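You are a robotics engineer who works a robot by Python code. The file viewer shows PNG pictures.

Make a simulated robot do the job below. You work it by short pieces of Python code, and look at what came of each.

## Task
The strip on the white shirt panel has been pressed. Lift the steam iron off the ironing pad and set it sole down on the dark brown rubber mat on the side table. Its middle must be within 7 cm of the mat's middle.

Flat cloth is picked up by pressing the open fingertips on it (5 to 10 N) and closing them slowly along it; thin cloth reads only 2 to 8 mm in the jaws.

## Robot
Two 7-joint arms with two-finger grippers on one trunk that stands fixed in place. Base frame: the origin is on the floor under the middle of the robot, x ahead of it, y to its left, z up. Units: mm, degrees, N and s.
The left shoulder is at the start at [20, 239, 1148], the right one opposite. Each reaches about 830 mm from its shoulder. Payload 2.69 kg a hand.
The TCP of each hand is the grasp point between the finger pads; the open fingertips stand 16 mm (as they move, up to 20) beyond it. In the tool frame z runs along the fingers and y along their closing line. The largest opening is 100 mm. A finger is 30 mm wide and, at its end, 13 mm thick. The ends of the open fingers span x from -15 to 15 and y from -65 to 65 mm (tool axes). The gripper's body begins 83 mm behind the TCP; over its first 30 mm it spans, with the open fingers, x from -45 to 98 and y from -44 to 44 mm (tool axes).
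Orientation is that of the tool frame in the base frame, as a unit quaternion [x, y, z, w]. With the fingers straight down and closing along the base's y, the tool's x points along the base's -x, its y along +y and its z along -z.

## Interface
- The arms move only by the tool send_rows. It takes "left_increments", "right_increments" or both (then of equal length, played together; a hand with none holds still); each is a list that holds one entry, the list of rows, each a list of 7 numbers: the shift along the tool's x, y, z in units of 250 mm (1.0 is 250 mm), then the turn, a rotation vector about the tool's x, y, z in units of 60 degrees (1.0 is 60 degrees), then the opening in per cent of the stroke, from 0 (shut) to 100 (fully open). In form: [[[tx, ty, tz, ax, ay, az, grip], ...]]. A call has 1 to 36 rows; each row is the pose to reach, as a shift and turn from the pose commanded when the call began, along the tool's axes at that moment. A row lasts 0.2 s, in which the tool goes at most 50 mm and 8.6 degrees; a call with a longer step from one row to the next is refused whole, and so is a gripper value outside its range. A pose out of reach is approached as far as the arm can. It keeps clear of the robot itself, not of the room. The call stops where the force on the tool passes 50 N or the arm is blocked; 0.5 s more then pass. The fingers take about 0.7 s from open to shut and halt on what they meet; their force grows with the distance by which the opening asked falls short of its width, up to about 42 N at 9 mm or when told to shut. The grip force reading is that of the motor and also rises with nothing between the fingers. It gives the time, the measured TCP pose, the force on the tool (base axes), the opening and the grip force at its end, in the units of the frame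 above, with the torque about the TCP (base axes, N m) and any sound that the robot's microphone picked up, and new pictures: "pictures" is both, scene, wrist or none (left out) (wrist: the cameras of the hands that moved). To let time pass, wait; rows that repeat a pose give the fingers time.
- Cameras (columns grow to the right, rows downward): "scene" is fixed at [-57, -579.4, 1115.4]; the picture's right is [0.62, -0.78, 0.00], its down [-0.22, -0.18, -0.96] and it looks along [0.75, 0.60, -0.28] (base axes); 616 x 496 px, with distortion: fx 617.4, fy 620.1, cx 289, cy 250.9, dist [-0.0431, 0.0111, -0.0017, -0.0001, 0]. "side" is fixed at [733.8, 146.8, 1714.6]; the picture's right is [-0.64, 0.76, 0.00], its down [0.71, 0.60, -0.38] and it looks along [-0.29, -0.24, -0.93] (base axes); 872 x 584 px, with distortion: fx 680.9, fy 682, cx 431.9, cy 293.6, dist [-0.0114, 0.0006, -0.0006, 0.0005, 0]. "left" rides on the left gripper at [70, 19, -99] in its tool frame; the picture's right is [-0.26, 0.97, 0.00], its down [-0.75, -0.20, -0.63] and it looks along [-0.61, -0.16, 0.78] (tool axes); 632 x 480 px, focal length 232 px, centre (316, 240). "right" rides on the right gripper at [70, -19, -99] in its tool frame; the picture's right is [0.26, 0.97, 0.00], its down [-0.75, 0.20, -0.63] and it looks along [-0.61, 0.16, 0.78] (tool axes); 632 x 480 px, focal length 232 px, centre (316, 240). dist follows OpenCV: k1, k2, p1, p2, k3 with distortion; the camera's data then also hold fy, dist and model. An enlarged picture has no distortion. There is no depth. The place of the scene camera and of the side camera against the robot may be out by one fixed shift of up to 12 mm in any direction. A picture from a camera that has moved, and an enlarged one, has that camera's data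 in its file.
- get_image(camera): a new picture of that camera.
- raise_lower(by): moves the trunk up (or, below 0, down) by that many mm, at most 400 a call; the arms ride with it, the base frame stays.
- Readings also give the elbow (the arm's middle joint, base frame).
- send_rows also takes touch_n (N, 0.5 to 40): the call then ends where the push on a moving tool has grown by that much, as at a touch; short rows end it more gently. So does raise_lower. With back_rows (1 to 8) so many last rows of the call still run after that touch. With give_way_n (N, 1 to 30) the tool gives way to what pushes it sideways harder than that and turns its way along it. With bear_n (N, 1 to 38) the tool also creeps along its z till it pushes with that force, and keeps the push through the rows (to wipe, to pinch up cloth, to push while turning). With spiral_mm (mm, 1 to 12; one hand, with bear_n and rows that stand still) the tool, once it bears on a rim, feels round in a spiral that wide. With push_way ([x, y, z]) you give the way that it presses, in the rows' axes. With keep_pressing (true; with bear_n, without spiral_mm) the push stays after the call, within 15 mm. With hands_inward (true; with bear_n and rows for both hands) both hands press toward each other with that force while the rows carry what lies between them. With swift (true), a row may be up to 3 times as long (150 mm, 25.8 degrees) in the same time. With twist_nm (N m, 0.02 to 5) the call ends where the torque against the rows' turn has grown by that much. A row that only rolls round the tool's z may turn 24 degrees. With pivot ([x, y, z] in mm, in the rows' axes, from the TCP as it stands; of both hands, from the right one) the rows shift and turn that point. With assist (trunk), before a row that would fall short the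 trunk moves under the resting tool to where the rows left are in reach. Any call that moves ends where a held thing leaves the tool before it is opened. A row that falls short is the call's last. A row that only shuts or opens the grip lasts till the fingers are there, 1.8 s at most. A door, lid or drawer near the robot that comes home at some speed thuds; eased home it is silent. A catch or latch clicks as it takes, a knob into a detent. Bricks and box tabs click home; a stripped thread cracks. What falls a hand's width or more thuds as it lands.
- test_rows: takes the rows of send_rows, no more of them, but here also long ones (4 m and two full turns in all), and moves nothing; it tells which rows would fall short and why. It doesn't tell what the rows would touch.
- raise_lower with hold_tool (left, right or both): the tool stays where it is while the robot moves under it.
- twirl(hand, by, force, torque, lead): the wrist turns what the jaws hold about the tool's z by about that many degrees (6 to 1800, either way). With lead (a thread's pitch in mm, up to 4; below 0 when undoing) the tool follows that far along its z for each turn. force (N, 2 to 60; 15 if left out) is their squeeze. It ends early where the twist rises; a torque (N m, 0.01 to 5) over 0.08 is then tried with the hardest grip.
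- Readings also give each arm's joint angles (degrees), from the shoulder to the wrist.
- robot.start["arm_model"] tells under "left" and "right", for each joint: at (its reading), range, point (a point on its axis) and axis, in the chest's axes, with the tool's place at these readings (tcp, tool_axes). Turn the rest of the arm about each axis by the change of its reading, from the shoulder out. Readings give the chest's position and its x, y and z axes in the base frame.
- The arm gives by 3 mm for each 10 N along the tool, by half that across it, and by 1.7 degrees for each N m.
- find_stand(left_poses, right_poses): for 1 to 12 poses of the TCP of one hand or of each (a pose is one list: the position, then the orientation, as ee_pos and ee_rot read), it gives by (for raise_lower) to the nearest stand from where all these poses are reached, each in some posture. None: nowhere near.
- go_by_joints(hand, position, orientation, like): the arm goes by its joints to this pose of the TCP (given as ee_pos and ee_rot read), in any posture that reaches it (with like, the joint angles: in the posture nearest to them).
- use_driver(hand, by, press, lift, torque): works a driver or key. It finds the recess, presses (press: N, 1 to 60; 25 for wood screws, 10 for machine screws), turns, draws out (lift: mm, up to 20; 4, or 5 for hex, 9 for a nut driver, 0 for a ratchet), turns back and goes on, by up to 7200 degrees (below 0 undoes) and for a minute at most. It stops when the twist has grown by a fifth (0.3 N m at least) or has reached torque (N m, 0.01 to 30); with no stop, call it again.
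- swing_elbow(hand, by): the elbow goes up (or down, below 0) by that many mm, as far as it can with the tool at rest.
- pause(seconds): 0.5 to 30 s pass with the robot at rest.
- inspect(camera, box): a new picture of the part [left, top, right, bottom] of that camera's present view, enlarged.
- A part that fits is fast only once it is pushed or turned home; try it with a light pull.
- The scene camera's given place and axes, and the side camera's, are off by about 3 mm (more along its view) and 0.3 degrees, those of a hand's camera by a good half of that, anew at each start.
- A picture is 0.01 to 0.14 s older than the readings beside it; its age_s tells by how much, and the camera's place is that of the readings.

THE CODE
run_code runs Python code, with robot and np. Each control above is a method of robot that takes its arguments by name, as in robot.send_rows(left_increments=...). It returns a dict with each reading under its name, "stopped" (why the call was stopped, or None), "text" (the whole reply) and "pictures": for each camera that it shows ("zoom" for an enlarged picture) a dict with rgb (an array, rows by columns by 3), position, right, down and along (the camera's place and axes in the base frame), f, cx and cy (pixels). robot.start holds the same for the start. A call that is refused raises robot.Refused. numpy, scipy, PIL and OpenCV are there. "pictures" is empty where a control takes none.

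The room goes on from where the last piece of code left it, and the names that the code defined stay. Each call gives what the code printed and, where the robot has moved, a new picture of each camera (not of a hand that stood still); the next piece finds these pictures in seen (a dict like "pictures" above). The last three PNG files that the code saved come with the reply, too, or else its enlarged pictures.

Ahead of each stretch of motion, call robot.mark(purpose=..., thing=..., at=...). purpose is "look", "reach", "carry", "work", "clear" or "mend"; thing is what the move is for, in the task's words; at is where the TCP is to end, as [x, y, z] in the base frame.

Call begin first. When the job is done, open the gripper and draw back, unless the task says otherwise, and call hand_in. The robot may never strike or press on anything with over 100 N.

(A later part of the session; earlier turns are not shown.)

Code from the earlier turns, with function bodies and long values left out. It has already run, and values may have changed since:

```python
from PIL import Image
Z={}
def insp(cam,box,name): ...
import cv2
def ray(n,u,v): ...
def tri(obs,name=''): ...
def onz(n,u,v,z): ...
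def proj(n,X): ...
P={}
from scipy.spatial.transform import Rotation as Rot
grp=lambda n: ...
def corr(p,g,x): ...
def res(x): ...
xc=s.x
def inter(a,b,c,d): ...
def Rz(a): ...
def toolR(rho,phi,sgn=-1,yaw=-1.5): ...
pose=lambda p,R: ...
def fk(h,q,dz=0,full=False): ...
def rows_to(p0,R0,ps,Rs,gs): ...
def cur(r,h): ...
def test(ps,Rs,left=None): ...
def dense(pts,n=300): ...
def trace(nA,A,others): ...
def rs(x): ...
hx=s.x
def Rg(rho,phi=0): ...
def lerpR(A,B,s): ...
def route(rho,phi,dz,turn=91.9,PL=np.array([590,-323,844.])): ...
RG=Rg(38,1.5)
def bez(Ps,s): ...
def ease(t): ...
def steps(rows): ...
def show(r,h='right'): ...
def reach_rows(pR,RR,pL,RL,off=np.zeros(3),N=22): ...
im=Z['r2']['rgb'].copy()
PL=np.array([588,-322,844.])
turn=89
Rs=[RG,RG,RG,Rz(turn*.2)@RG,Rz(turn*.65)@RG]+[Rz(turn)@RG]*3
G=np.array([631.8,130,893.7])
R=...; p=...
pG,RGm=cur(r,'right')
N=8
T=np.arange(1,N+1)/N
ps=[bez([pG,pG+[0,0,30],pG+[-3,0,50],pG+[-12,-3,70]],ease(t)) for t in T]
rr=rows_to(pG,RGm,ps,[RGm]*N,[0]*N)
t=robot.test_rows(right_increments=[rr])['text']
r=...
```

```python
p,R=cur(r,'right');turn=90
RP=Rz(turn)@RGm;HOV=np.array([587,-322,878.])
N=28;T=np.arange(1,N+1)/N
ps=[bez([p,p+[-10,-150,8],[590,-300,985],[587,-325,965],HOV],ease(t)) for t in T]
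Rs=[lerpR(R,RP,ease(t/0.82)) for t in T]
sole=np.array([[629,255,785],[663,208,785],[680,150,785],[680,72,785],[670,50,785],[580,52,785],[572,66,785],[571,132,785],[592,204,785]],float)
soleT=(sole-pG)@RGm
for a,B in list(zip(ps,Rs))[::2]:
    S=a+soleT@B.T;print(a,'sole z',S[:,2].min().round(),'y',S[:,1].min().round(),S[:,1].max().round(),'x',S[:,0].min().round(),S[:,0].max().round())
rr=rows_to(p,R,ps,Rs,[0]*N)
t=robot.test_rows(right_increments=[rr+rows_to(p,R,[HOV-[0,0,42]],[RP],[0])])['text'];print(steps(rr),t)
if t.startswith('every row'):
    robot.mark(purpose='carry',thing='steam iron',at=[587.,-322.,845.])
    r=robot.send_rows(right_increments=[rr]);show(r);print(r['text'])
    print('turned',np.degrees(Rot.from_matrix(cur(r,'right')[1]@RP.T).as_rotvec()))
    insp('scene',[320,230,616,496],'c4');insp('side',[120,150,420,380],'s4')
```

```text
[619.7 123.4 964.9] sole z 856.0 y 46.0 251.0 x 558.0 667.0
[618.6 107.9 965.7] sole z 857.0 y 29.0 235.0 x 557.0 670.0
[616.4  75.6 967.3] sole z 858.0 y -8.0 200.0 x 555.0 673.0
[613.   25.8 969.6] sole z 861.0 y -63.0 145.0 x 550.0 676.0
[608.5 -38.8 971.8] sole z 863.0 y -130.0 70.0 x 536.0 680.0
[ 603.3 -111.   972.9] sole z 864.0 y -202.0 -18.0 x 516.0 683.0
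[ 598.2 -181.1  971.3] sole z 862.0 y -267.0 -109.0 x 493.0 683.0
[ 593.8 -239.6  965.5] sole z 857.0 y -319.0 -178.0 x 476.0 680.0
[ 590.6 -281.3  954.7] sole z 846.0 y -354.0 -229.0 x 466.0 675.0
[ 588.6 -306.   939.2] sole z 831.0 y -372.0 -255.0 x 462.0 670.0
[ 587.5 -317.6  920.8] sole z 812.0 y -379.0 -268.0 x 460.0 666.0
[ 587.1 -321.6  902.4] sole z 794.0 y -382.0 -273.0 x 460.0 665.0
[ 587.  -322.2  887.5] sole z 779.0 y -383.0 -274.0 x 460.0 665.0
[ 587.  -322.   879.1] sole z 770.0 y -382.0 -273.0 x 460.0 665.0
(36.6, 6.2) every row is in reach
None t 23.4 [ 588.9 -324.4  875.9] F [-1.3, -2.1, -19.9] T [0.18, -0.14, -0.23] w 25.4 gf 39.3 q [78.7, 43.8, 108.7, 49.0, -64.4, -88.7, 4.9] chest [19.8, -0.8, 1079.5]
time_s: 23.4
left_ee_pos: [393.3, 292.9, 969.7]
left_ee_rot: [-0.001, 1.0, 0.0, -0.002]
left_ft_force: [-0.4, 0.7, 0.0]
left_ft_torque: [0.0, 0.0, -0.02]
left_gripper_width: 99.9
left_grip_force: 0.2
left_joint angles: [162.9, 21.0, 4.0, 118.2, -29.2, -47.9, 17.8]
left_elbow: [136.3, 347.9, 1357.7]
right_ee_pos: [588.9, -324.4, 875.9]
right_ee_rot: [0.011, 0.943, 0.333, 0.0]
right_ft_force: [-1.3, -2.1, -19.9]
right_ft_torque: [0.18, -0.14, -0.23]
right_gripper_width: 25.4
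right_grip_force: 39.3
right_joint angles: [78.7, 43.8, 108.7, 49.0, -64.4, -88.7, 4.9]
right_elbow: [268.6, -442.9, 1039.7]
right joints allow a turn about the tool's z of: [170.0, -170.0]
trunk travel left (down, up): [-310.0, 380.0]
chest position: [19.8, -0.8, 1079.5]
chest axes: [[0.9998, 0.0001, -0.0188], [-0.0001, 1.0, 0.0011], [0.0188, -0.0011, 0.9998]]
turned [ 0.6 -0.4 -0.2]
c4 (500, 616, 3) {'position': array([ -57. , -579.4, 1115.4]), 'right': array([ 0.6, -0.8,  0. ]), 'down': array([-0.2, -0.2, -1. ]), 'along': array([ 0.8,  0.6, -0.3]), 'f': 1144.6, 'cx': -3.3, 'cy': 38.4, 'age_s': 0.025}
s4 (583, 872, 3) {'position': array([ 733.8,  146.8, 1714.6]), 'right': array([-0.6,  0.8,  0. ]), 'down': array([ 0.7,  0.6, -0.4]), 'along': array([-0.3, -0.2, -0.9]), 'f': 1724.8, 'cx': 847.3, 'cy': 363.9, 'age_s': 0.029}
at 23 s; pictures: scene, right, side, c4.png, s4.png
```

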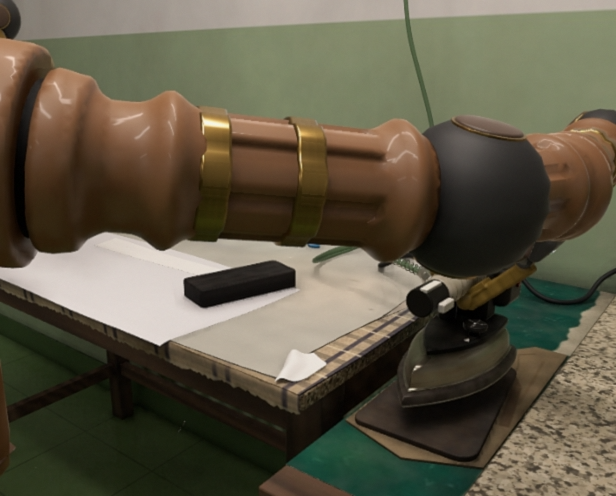

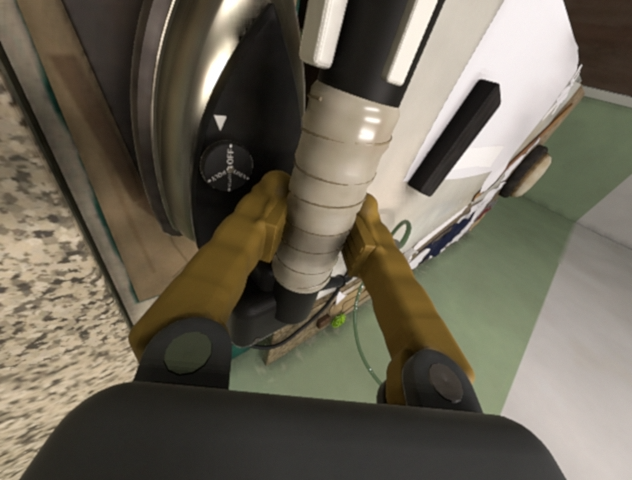

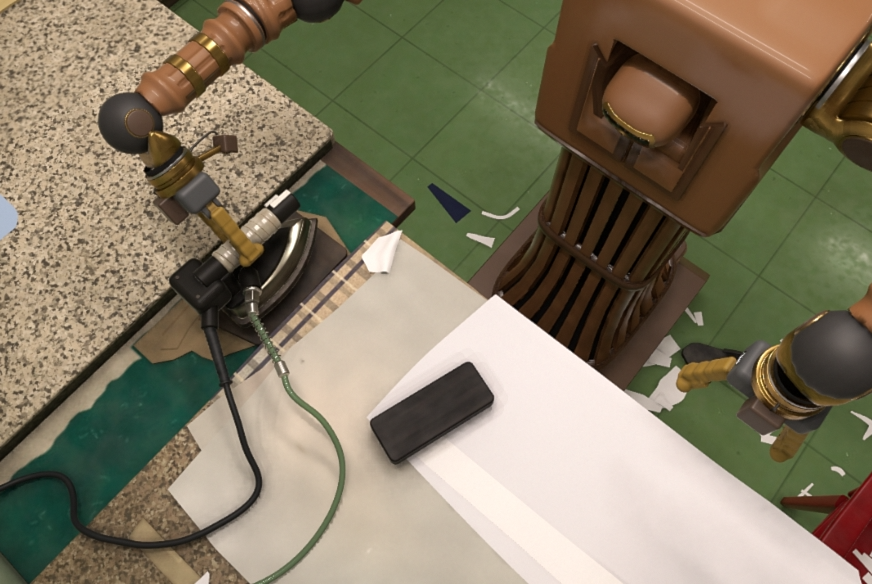

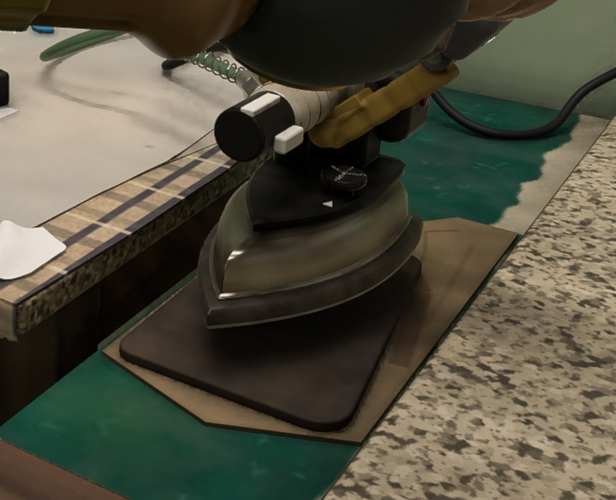

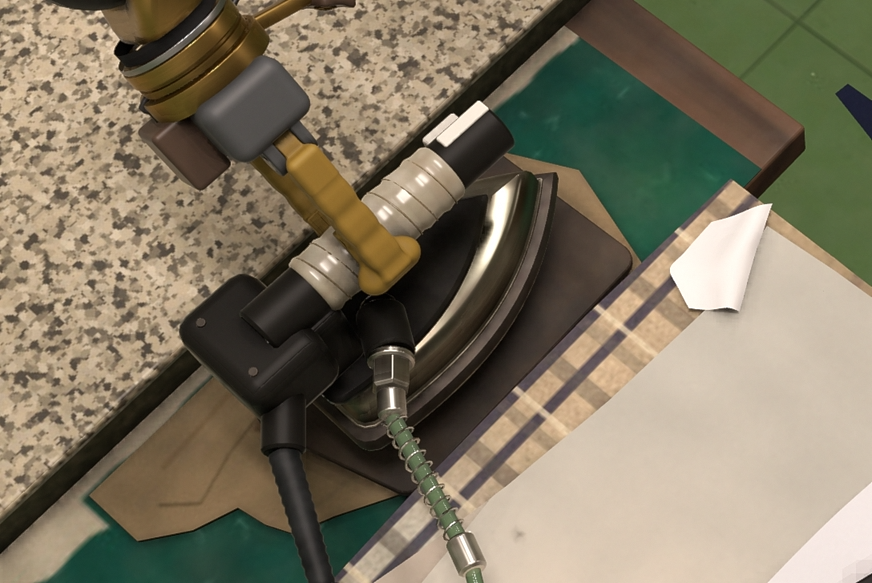

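```python
p,R=cur(r,'right')
dzs=[4,9,14,19,23,26,28,30,32,33.5,35,36.5,38,39.5,41]
ps=[p+np.array([1,5,0])*min(d/20,1)-[0,0,d] for d in dzs]
Rs=[lerpR(R,RP,d/20) for d in dzs]
rr=rows_to(p,R,ps,Rs,[0]*len(dzs))
t=robot.test_rows(right_increments=[rr])['text'];print(t)
if t.startswith('every row'):
    robot.mark(purpose='carry',thing='steam iron',at=[590.,-319.,844.])
    r=robot.send_rows(right_increments=[rr],touch_n=15);show(r);print(r['text'])
    insp('scene',[320,230,616,496],'c5');insp('side',[120,150,420,380],'s5')
```

```text
every row is in reach
stopped in row 15 (right hand): the force on the tool changed by as much as was asked; the commanded pose now lies on the row's line, as far along as the tool got t 26.9 [ 590.  -319.2  844.6] F [2.8, -0.4, -13.4] T [0.18, 0.05, -0.17] w 25.4 gf 39.4 q [76.9, 42.3, 106.3, 47.3, -64.1, -86.1, 3.1] chest [20.1, -1.3, 1079.6]
time_s: 26.9
left_ee_pos: [390.5, 292.5, 968.4]
left_ee_rot: [-0.001, 1.0, 0.0, -0.002]
left_ft_force: [-0.3, 0.2, 0.7]
left_ft_torque: [-0.01, -0.01, -0.02]
left_gripper_width: 99.9
left_grip_force: 0.1
left_joint angles: [162.9, 21.0, 3.9, 118.5, -29.3, -47.7, 17.9]
left_elbow: [138.6, 353.1, 1360.6]
right_ee_pos: [590.0, -319.2, 844.6]
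right_ee_rot: [0.012, 0.945, 0.327, -0.005]
right_ft_force: [2.8, -0.4, -13.4]
right_ft_torque: [0.18, 0.05, -0.17]
right_gripper_width: 25.4
right_grip_force: 39.4
right_joint angles: [76.9, 42.3, 106.3, 47.3, -64.1, -86.1, 3.1]
right_elbow: [273.3, -432.9, 1028.5]
right joints allow a turn about the tool's z of: [180.0, -170.0]
trunk travel left (down, up): [-307.0, 383.0]
chest position: [20.1, -1.3, 1079.6]
chest axes: [[0.9998, 0.0, -0.0186], [0.0, 1.0, 0.0004], [0.0186, -0.0004, 0.9998]]
stopped in row 15 (right hand): the force on the tool changed by as much as was asked; the commanded pose now lies on the row's line, as far along as the tool got
c5 (500, 616, 3) {'position': array([ -57. , -579.4, 1115.4]), 'right': array([ 0.6, -0.8,  0. ]), 'down': array([-0.2, -0.2, -1. ]), 'along': array([ 0.8,  0.6, -0.3]), 'f': 1144.6, 'cx': -3.3, 'cy': 38.4, 'age_s': 0.034}
s5 (583, 872, 3) {'position': array([ 733.8,  146.8, 1714.6]), 'right': array([-0.6,  0.8,  0. ]), 'down': array([ 0.7,  0.6, -0.4]), 'along': array([-0.3, -0.2, -0.9]), 'f': 1724.8, 'cx': 847.3, 'cy': 363.9, 'age_s': 0.037}
at 27 s; pictures: scene, right, side, c5.png, s5.png
```

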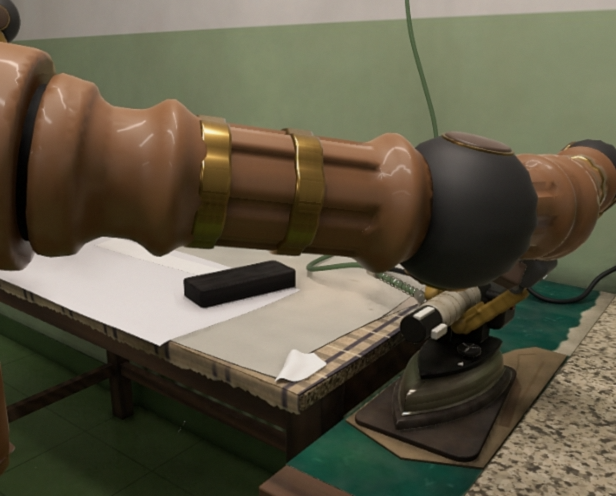

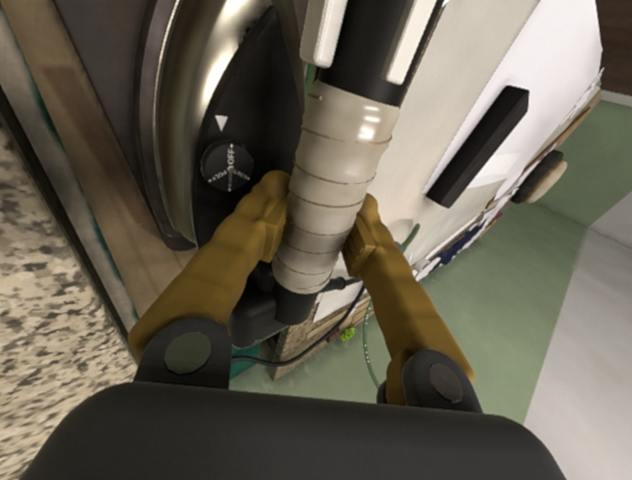

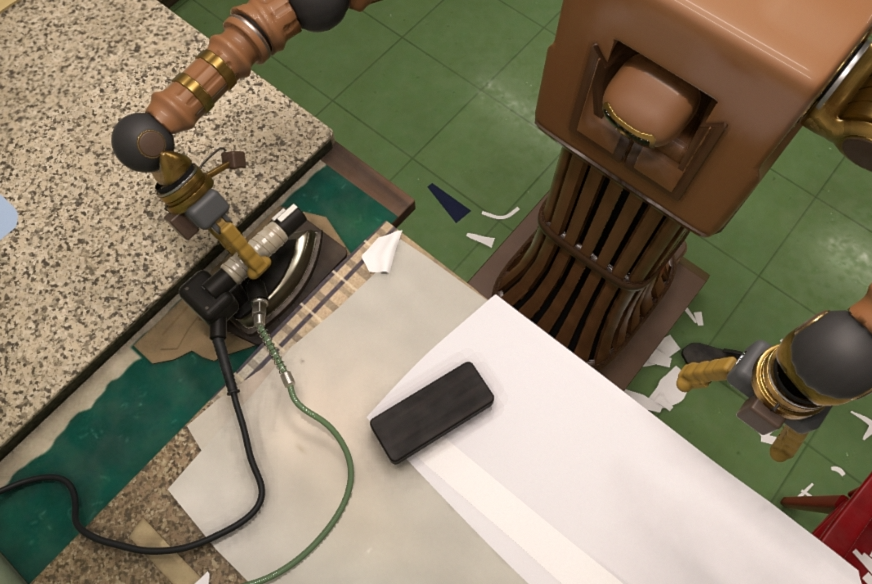

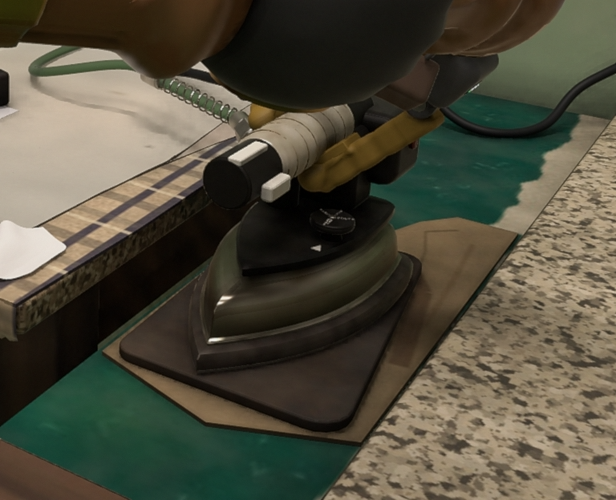

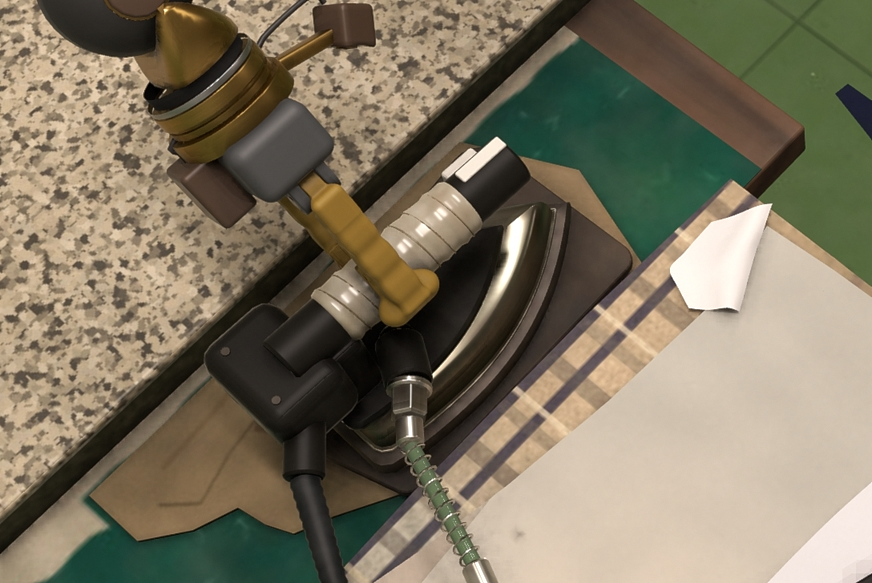

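```python
p,R=cur(r,'right')
robot.mark(purpose='carry',thing='steam iron',at=[590.,-319.,843.])
r=robot.send_rows(right_increments=[rows_to(p,R,[p-[0,0,1.3],p-[0,0,2.6]],[R]*2,[0,0])]);show(r)
if r['right_ft_force'][2]>-11 and r['stopped'] is None:
    p,R=cur(r,'right');z=R[:,2]
    END=p-70*z+np.array([-70,-10,100])
    N=12;T=np.arange(1,N+1)/N
    ps=[p,p,p+[0,0,.5],p+[0,0,1]]+[bez([p+[0,0,1],p-60*z+[0,0,2],p-85*z+[-10,0,25],END],ease(t)) for t in T]
    gs=[33,42,50,50]+[50 if np.dot(p-a,z)<45 else 100 for a in ps[4:]]
    rr=rows_to(p,R,ps,[R]*len(ps),gs)
    t=robot.test_rows(right_increments=[rr])['text'];print(steps(rr),gs,t)
    if t.startswith('every row'):
        robot.mark(purpose='clear',thing='steam iron',at=[float(v) for v in END])
        r=robot.send_rows(right_increments=[rr]);show(r);print(r['text'])
        insp('scene',[320,230,616,496],'c6');insp('side',[120,150,420,380],'s6')
```

```text
None t 27.5 [ 589.8 -319.5  844.8] F [0.7, 1.3, -11.0] T [0.0, -0.13, -0.13] w 25.4 gf 39.2 q [76.9, 42.1, 106.3, 46.6, -63.9, -86.4, 2.5] chest [19.7, -1.3, 1079.7]
at 28 s; pictures: scene, side
```

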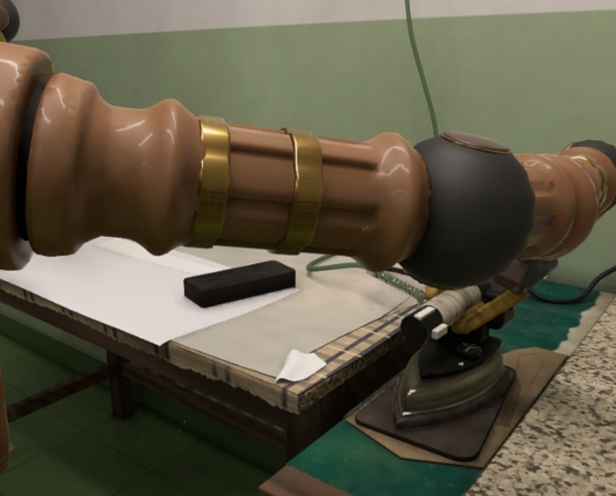

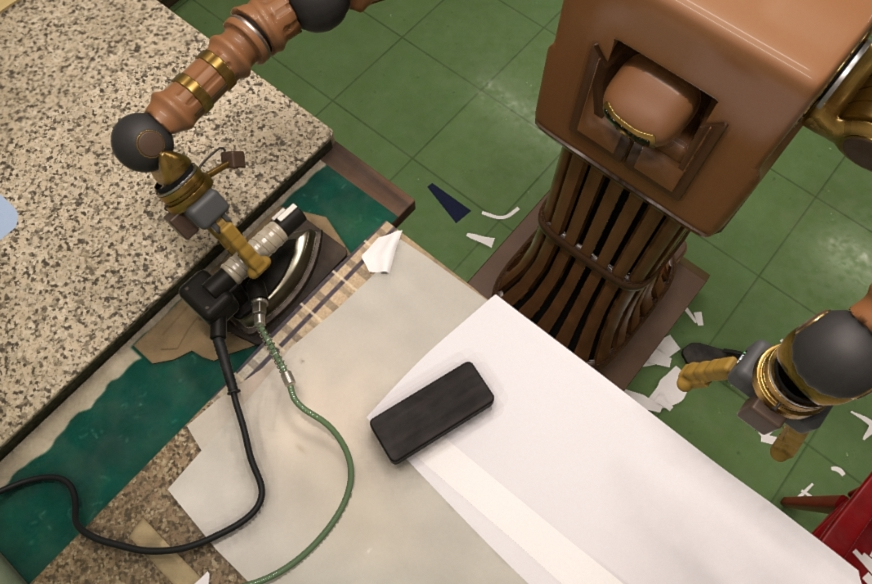

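```python
p,R=cur(r,'right');z=R[:,2]
END=p-70*z+np.array([-70,-10,100])
N=12;T=np.arange(1,N+1)/N
ps=[p,p,p+[0,0,1],p+[0,0,2],p+[0,0,2.5]]+[bez([p+[0,0,2.5],p-60*z+[0,0,3],p-85*z+[-10,0,25],END],ease(t)) for t in T]
gs=[22,30,40,49,49]+[49 if np.dot(p-a,z)<50 else 100 for a in ps[5:]]
rr=rows_to(p,R,ps,[R]*len(ps),gs)
t=robot.test_rows(right_increments=[rr])['text'];print(steps(rr),gs,t)
if t.startswith('every row'):
    robot.mark(purpose='clear',thing='steam iron',at=[float(v) for v in END])
    r=robot.send_rows(right_increments=[rr]);show(r);print(r['text'])
    insp('scene',[320,230,616,496],'c6');insp('side',[120,150,420,380],'s6')
```

```text
(22.7, 0.0) [22, 30, 40, 49, 49, 49, 49, 49, 49, 100, 100, 100, 100, 100, 100, 100, 100] every row is in reach
None t 33.6 [ 518.3 -369.8  995.6] F [-0.6, 0.1, -0.6] T [0.02, 0.02, 0.01] w 99.8 gf 0.1 q [91.1, 58.8, 106.1, 66.4, -58.4, -98.1, 15.5] chest [18.6, -0.4, 1076.2]
time_s: 33.6
left_ee_pos: [390.0, 292.2, 970.4]
left_ee_rot: [-0.001, 1.0, 0.0, -0.001]
left_ft_force: [-0.9, 0.6, 0.8]
left_ft_torque: [0.0, 0.0, 0.04]
left_gripper_width: 99.9
left_grip_force: 0.1
left_joint angles: [163.2, 21.0, 4.1, 118.1, -29.1, -48.4, 17.8]
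left_elbow: [138.7, 352.8, 1357.5]
right_ee_pos: [518.3, -369.8, 995.6]
right_ee_rot: [0.007, 0.945, 0.326, -0.007]
right_ft_force: [-0.6, 0.1, -0.6]
right_ft_torque: [0.02, 0.02, 0.01]
right_gripper_width: 99.8
right_grip_force: 0.1
right_joint angles: [91.1, 58.8, 106.1, 66.4, -58.4, -98.1, 15.5]
right_elbow: [209.5, -498.5, 1087.4]
right joints allow a turn about the tool's z of: [160.0, -190.0]
trunk travel left (down, up): [-306.0, 384.0]
chest position: [18.6, -0.4, 1076.2]
chest axes: [[0.9999, 0.0, -0.0173], [0.0, 1.0, 0.0], [0.0173, 0.0, 0.9999]]
c6 (500, 616, 3) {'position': array([ -57. , -579.4, 1115.4]), 'right': array([ 0.6, -0.8,  0. ]), 'down': array([-0.2, -0.2, -1. ]), 'along': array([ 0.8,  0.6, -0.3]), 'f': 1144.6, 'cx': -3.3, 'cy': 38.4, 'age_s': 0.022}
s6 (583, 872, 3) {'position': array([ 733.8,  146.8, 1714.6]), 'right': array([-0.6,  0.8,  0. ]), 'down': array([ 0.7,  0.6, -0.4]), 'along': array([-0.3, -0.2, -0.9]), 'f': 1724.8, 'cx': 847.3, 'cy': 363.9, 'age_s': 0.026}
at 34 s; pictures: scene, right, side, c6.png, s6.png
```

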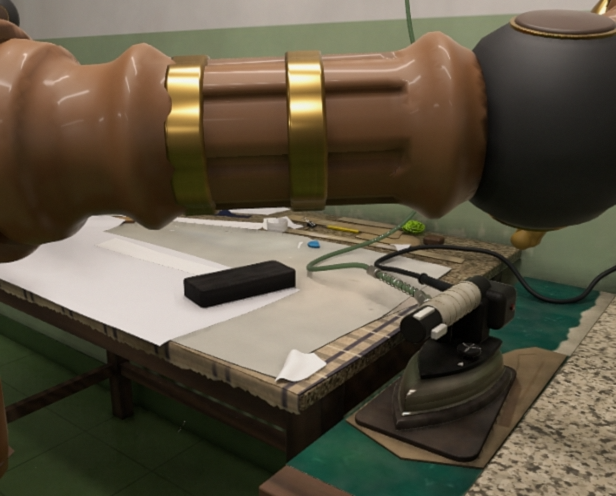

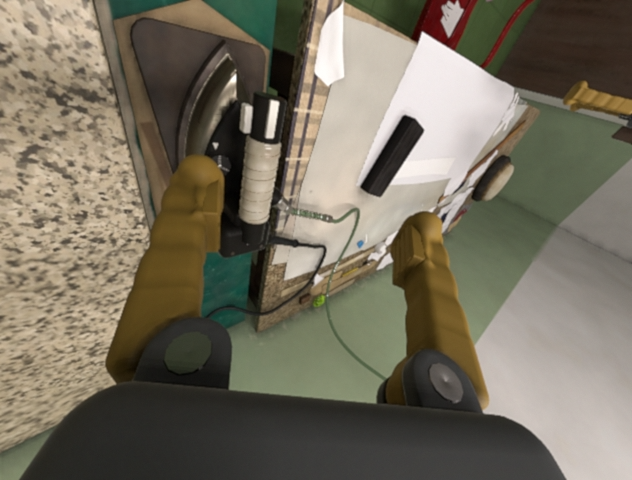

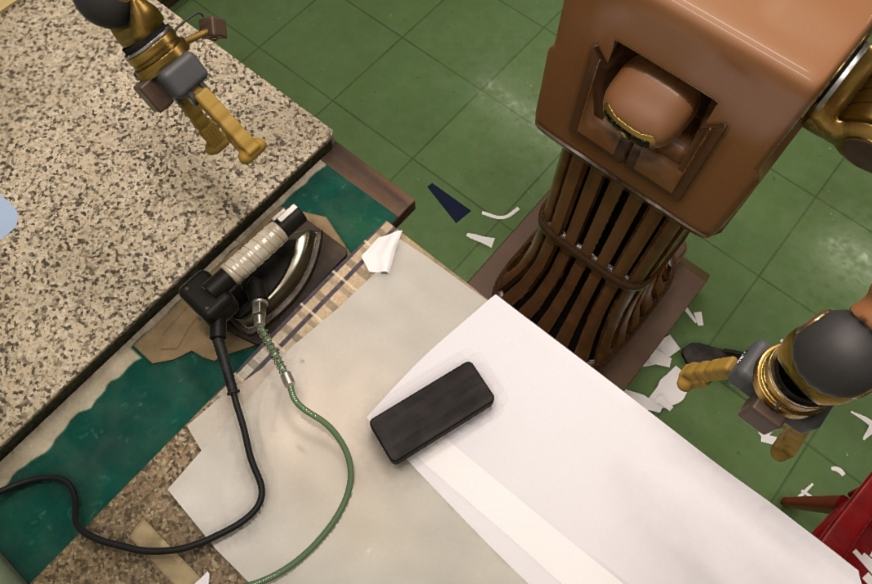

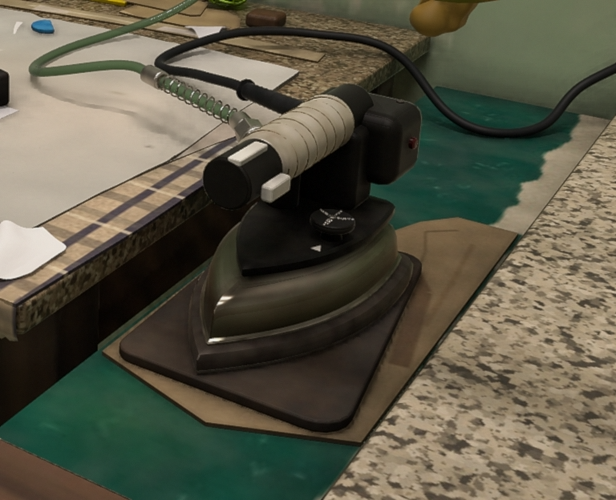

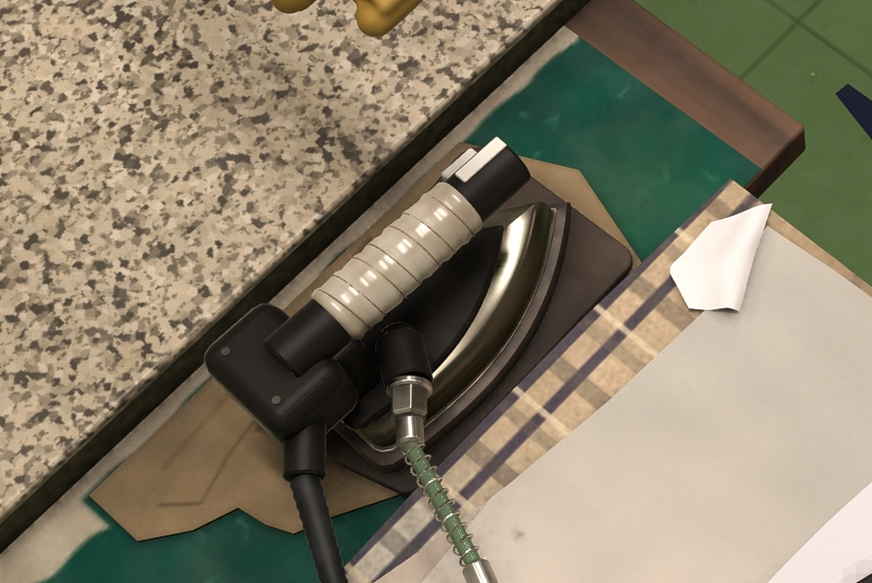

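```python
Z['c6']=corr(Z['c6'],'scene',xc);Z['s6']=corr(Z['s6'],'side',xc)
tip=tri([('c6',197,360),('s6',569,203)],'tip');tb=tri([('c6',248,153),('s6',480,160)],'top button')
s1=onz('s6',225,351,849);s2=onz('s6',276,400,849);print(s1,s2)
u=tip[:2]-(s1+s2)[:2]/2;u/=np.linalg.norm(u);mid=tip[:2]-u*102
print('sole middle',mid,'off mat middle',np.linalg.norm(mid-[566.5,-323.5]))
insp('scene',[440,325,500,375],'dial')
```

```text
tip [ 461.3 -317.1  745.5] [0.2, 0.2]
top button [ 505.6 -319.6  858.8] [0.3, 0.3]
[ 675.4 -347.6  849. ] [ 677.  -305.5  849. ]
sole middle [ 563.2 -321.6] off mat middle 3.815114185265149
dial (500, 616, 3) {'position': array([ -57. , -579.4, 1115.4]), 'right': array([ 0.6, -0.8,  0. ]), 'down': array([-0.2, -0.2, -1. ]), 'along': array([ 0.8,  0.6, -0.3]), 'f': 6114.8, 'cx': -1495.1, 'cy': -734.1, 'age_s': 0.022}
at 34 s; pictures: dial.png
```

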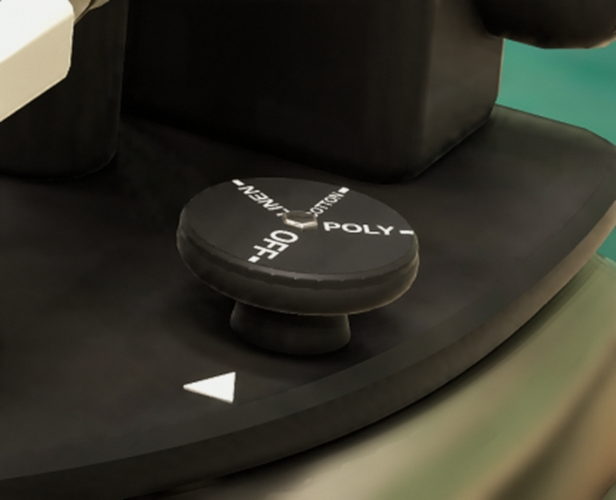

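Request:
hand_in()

```text
Handed in.
```

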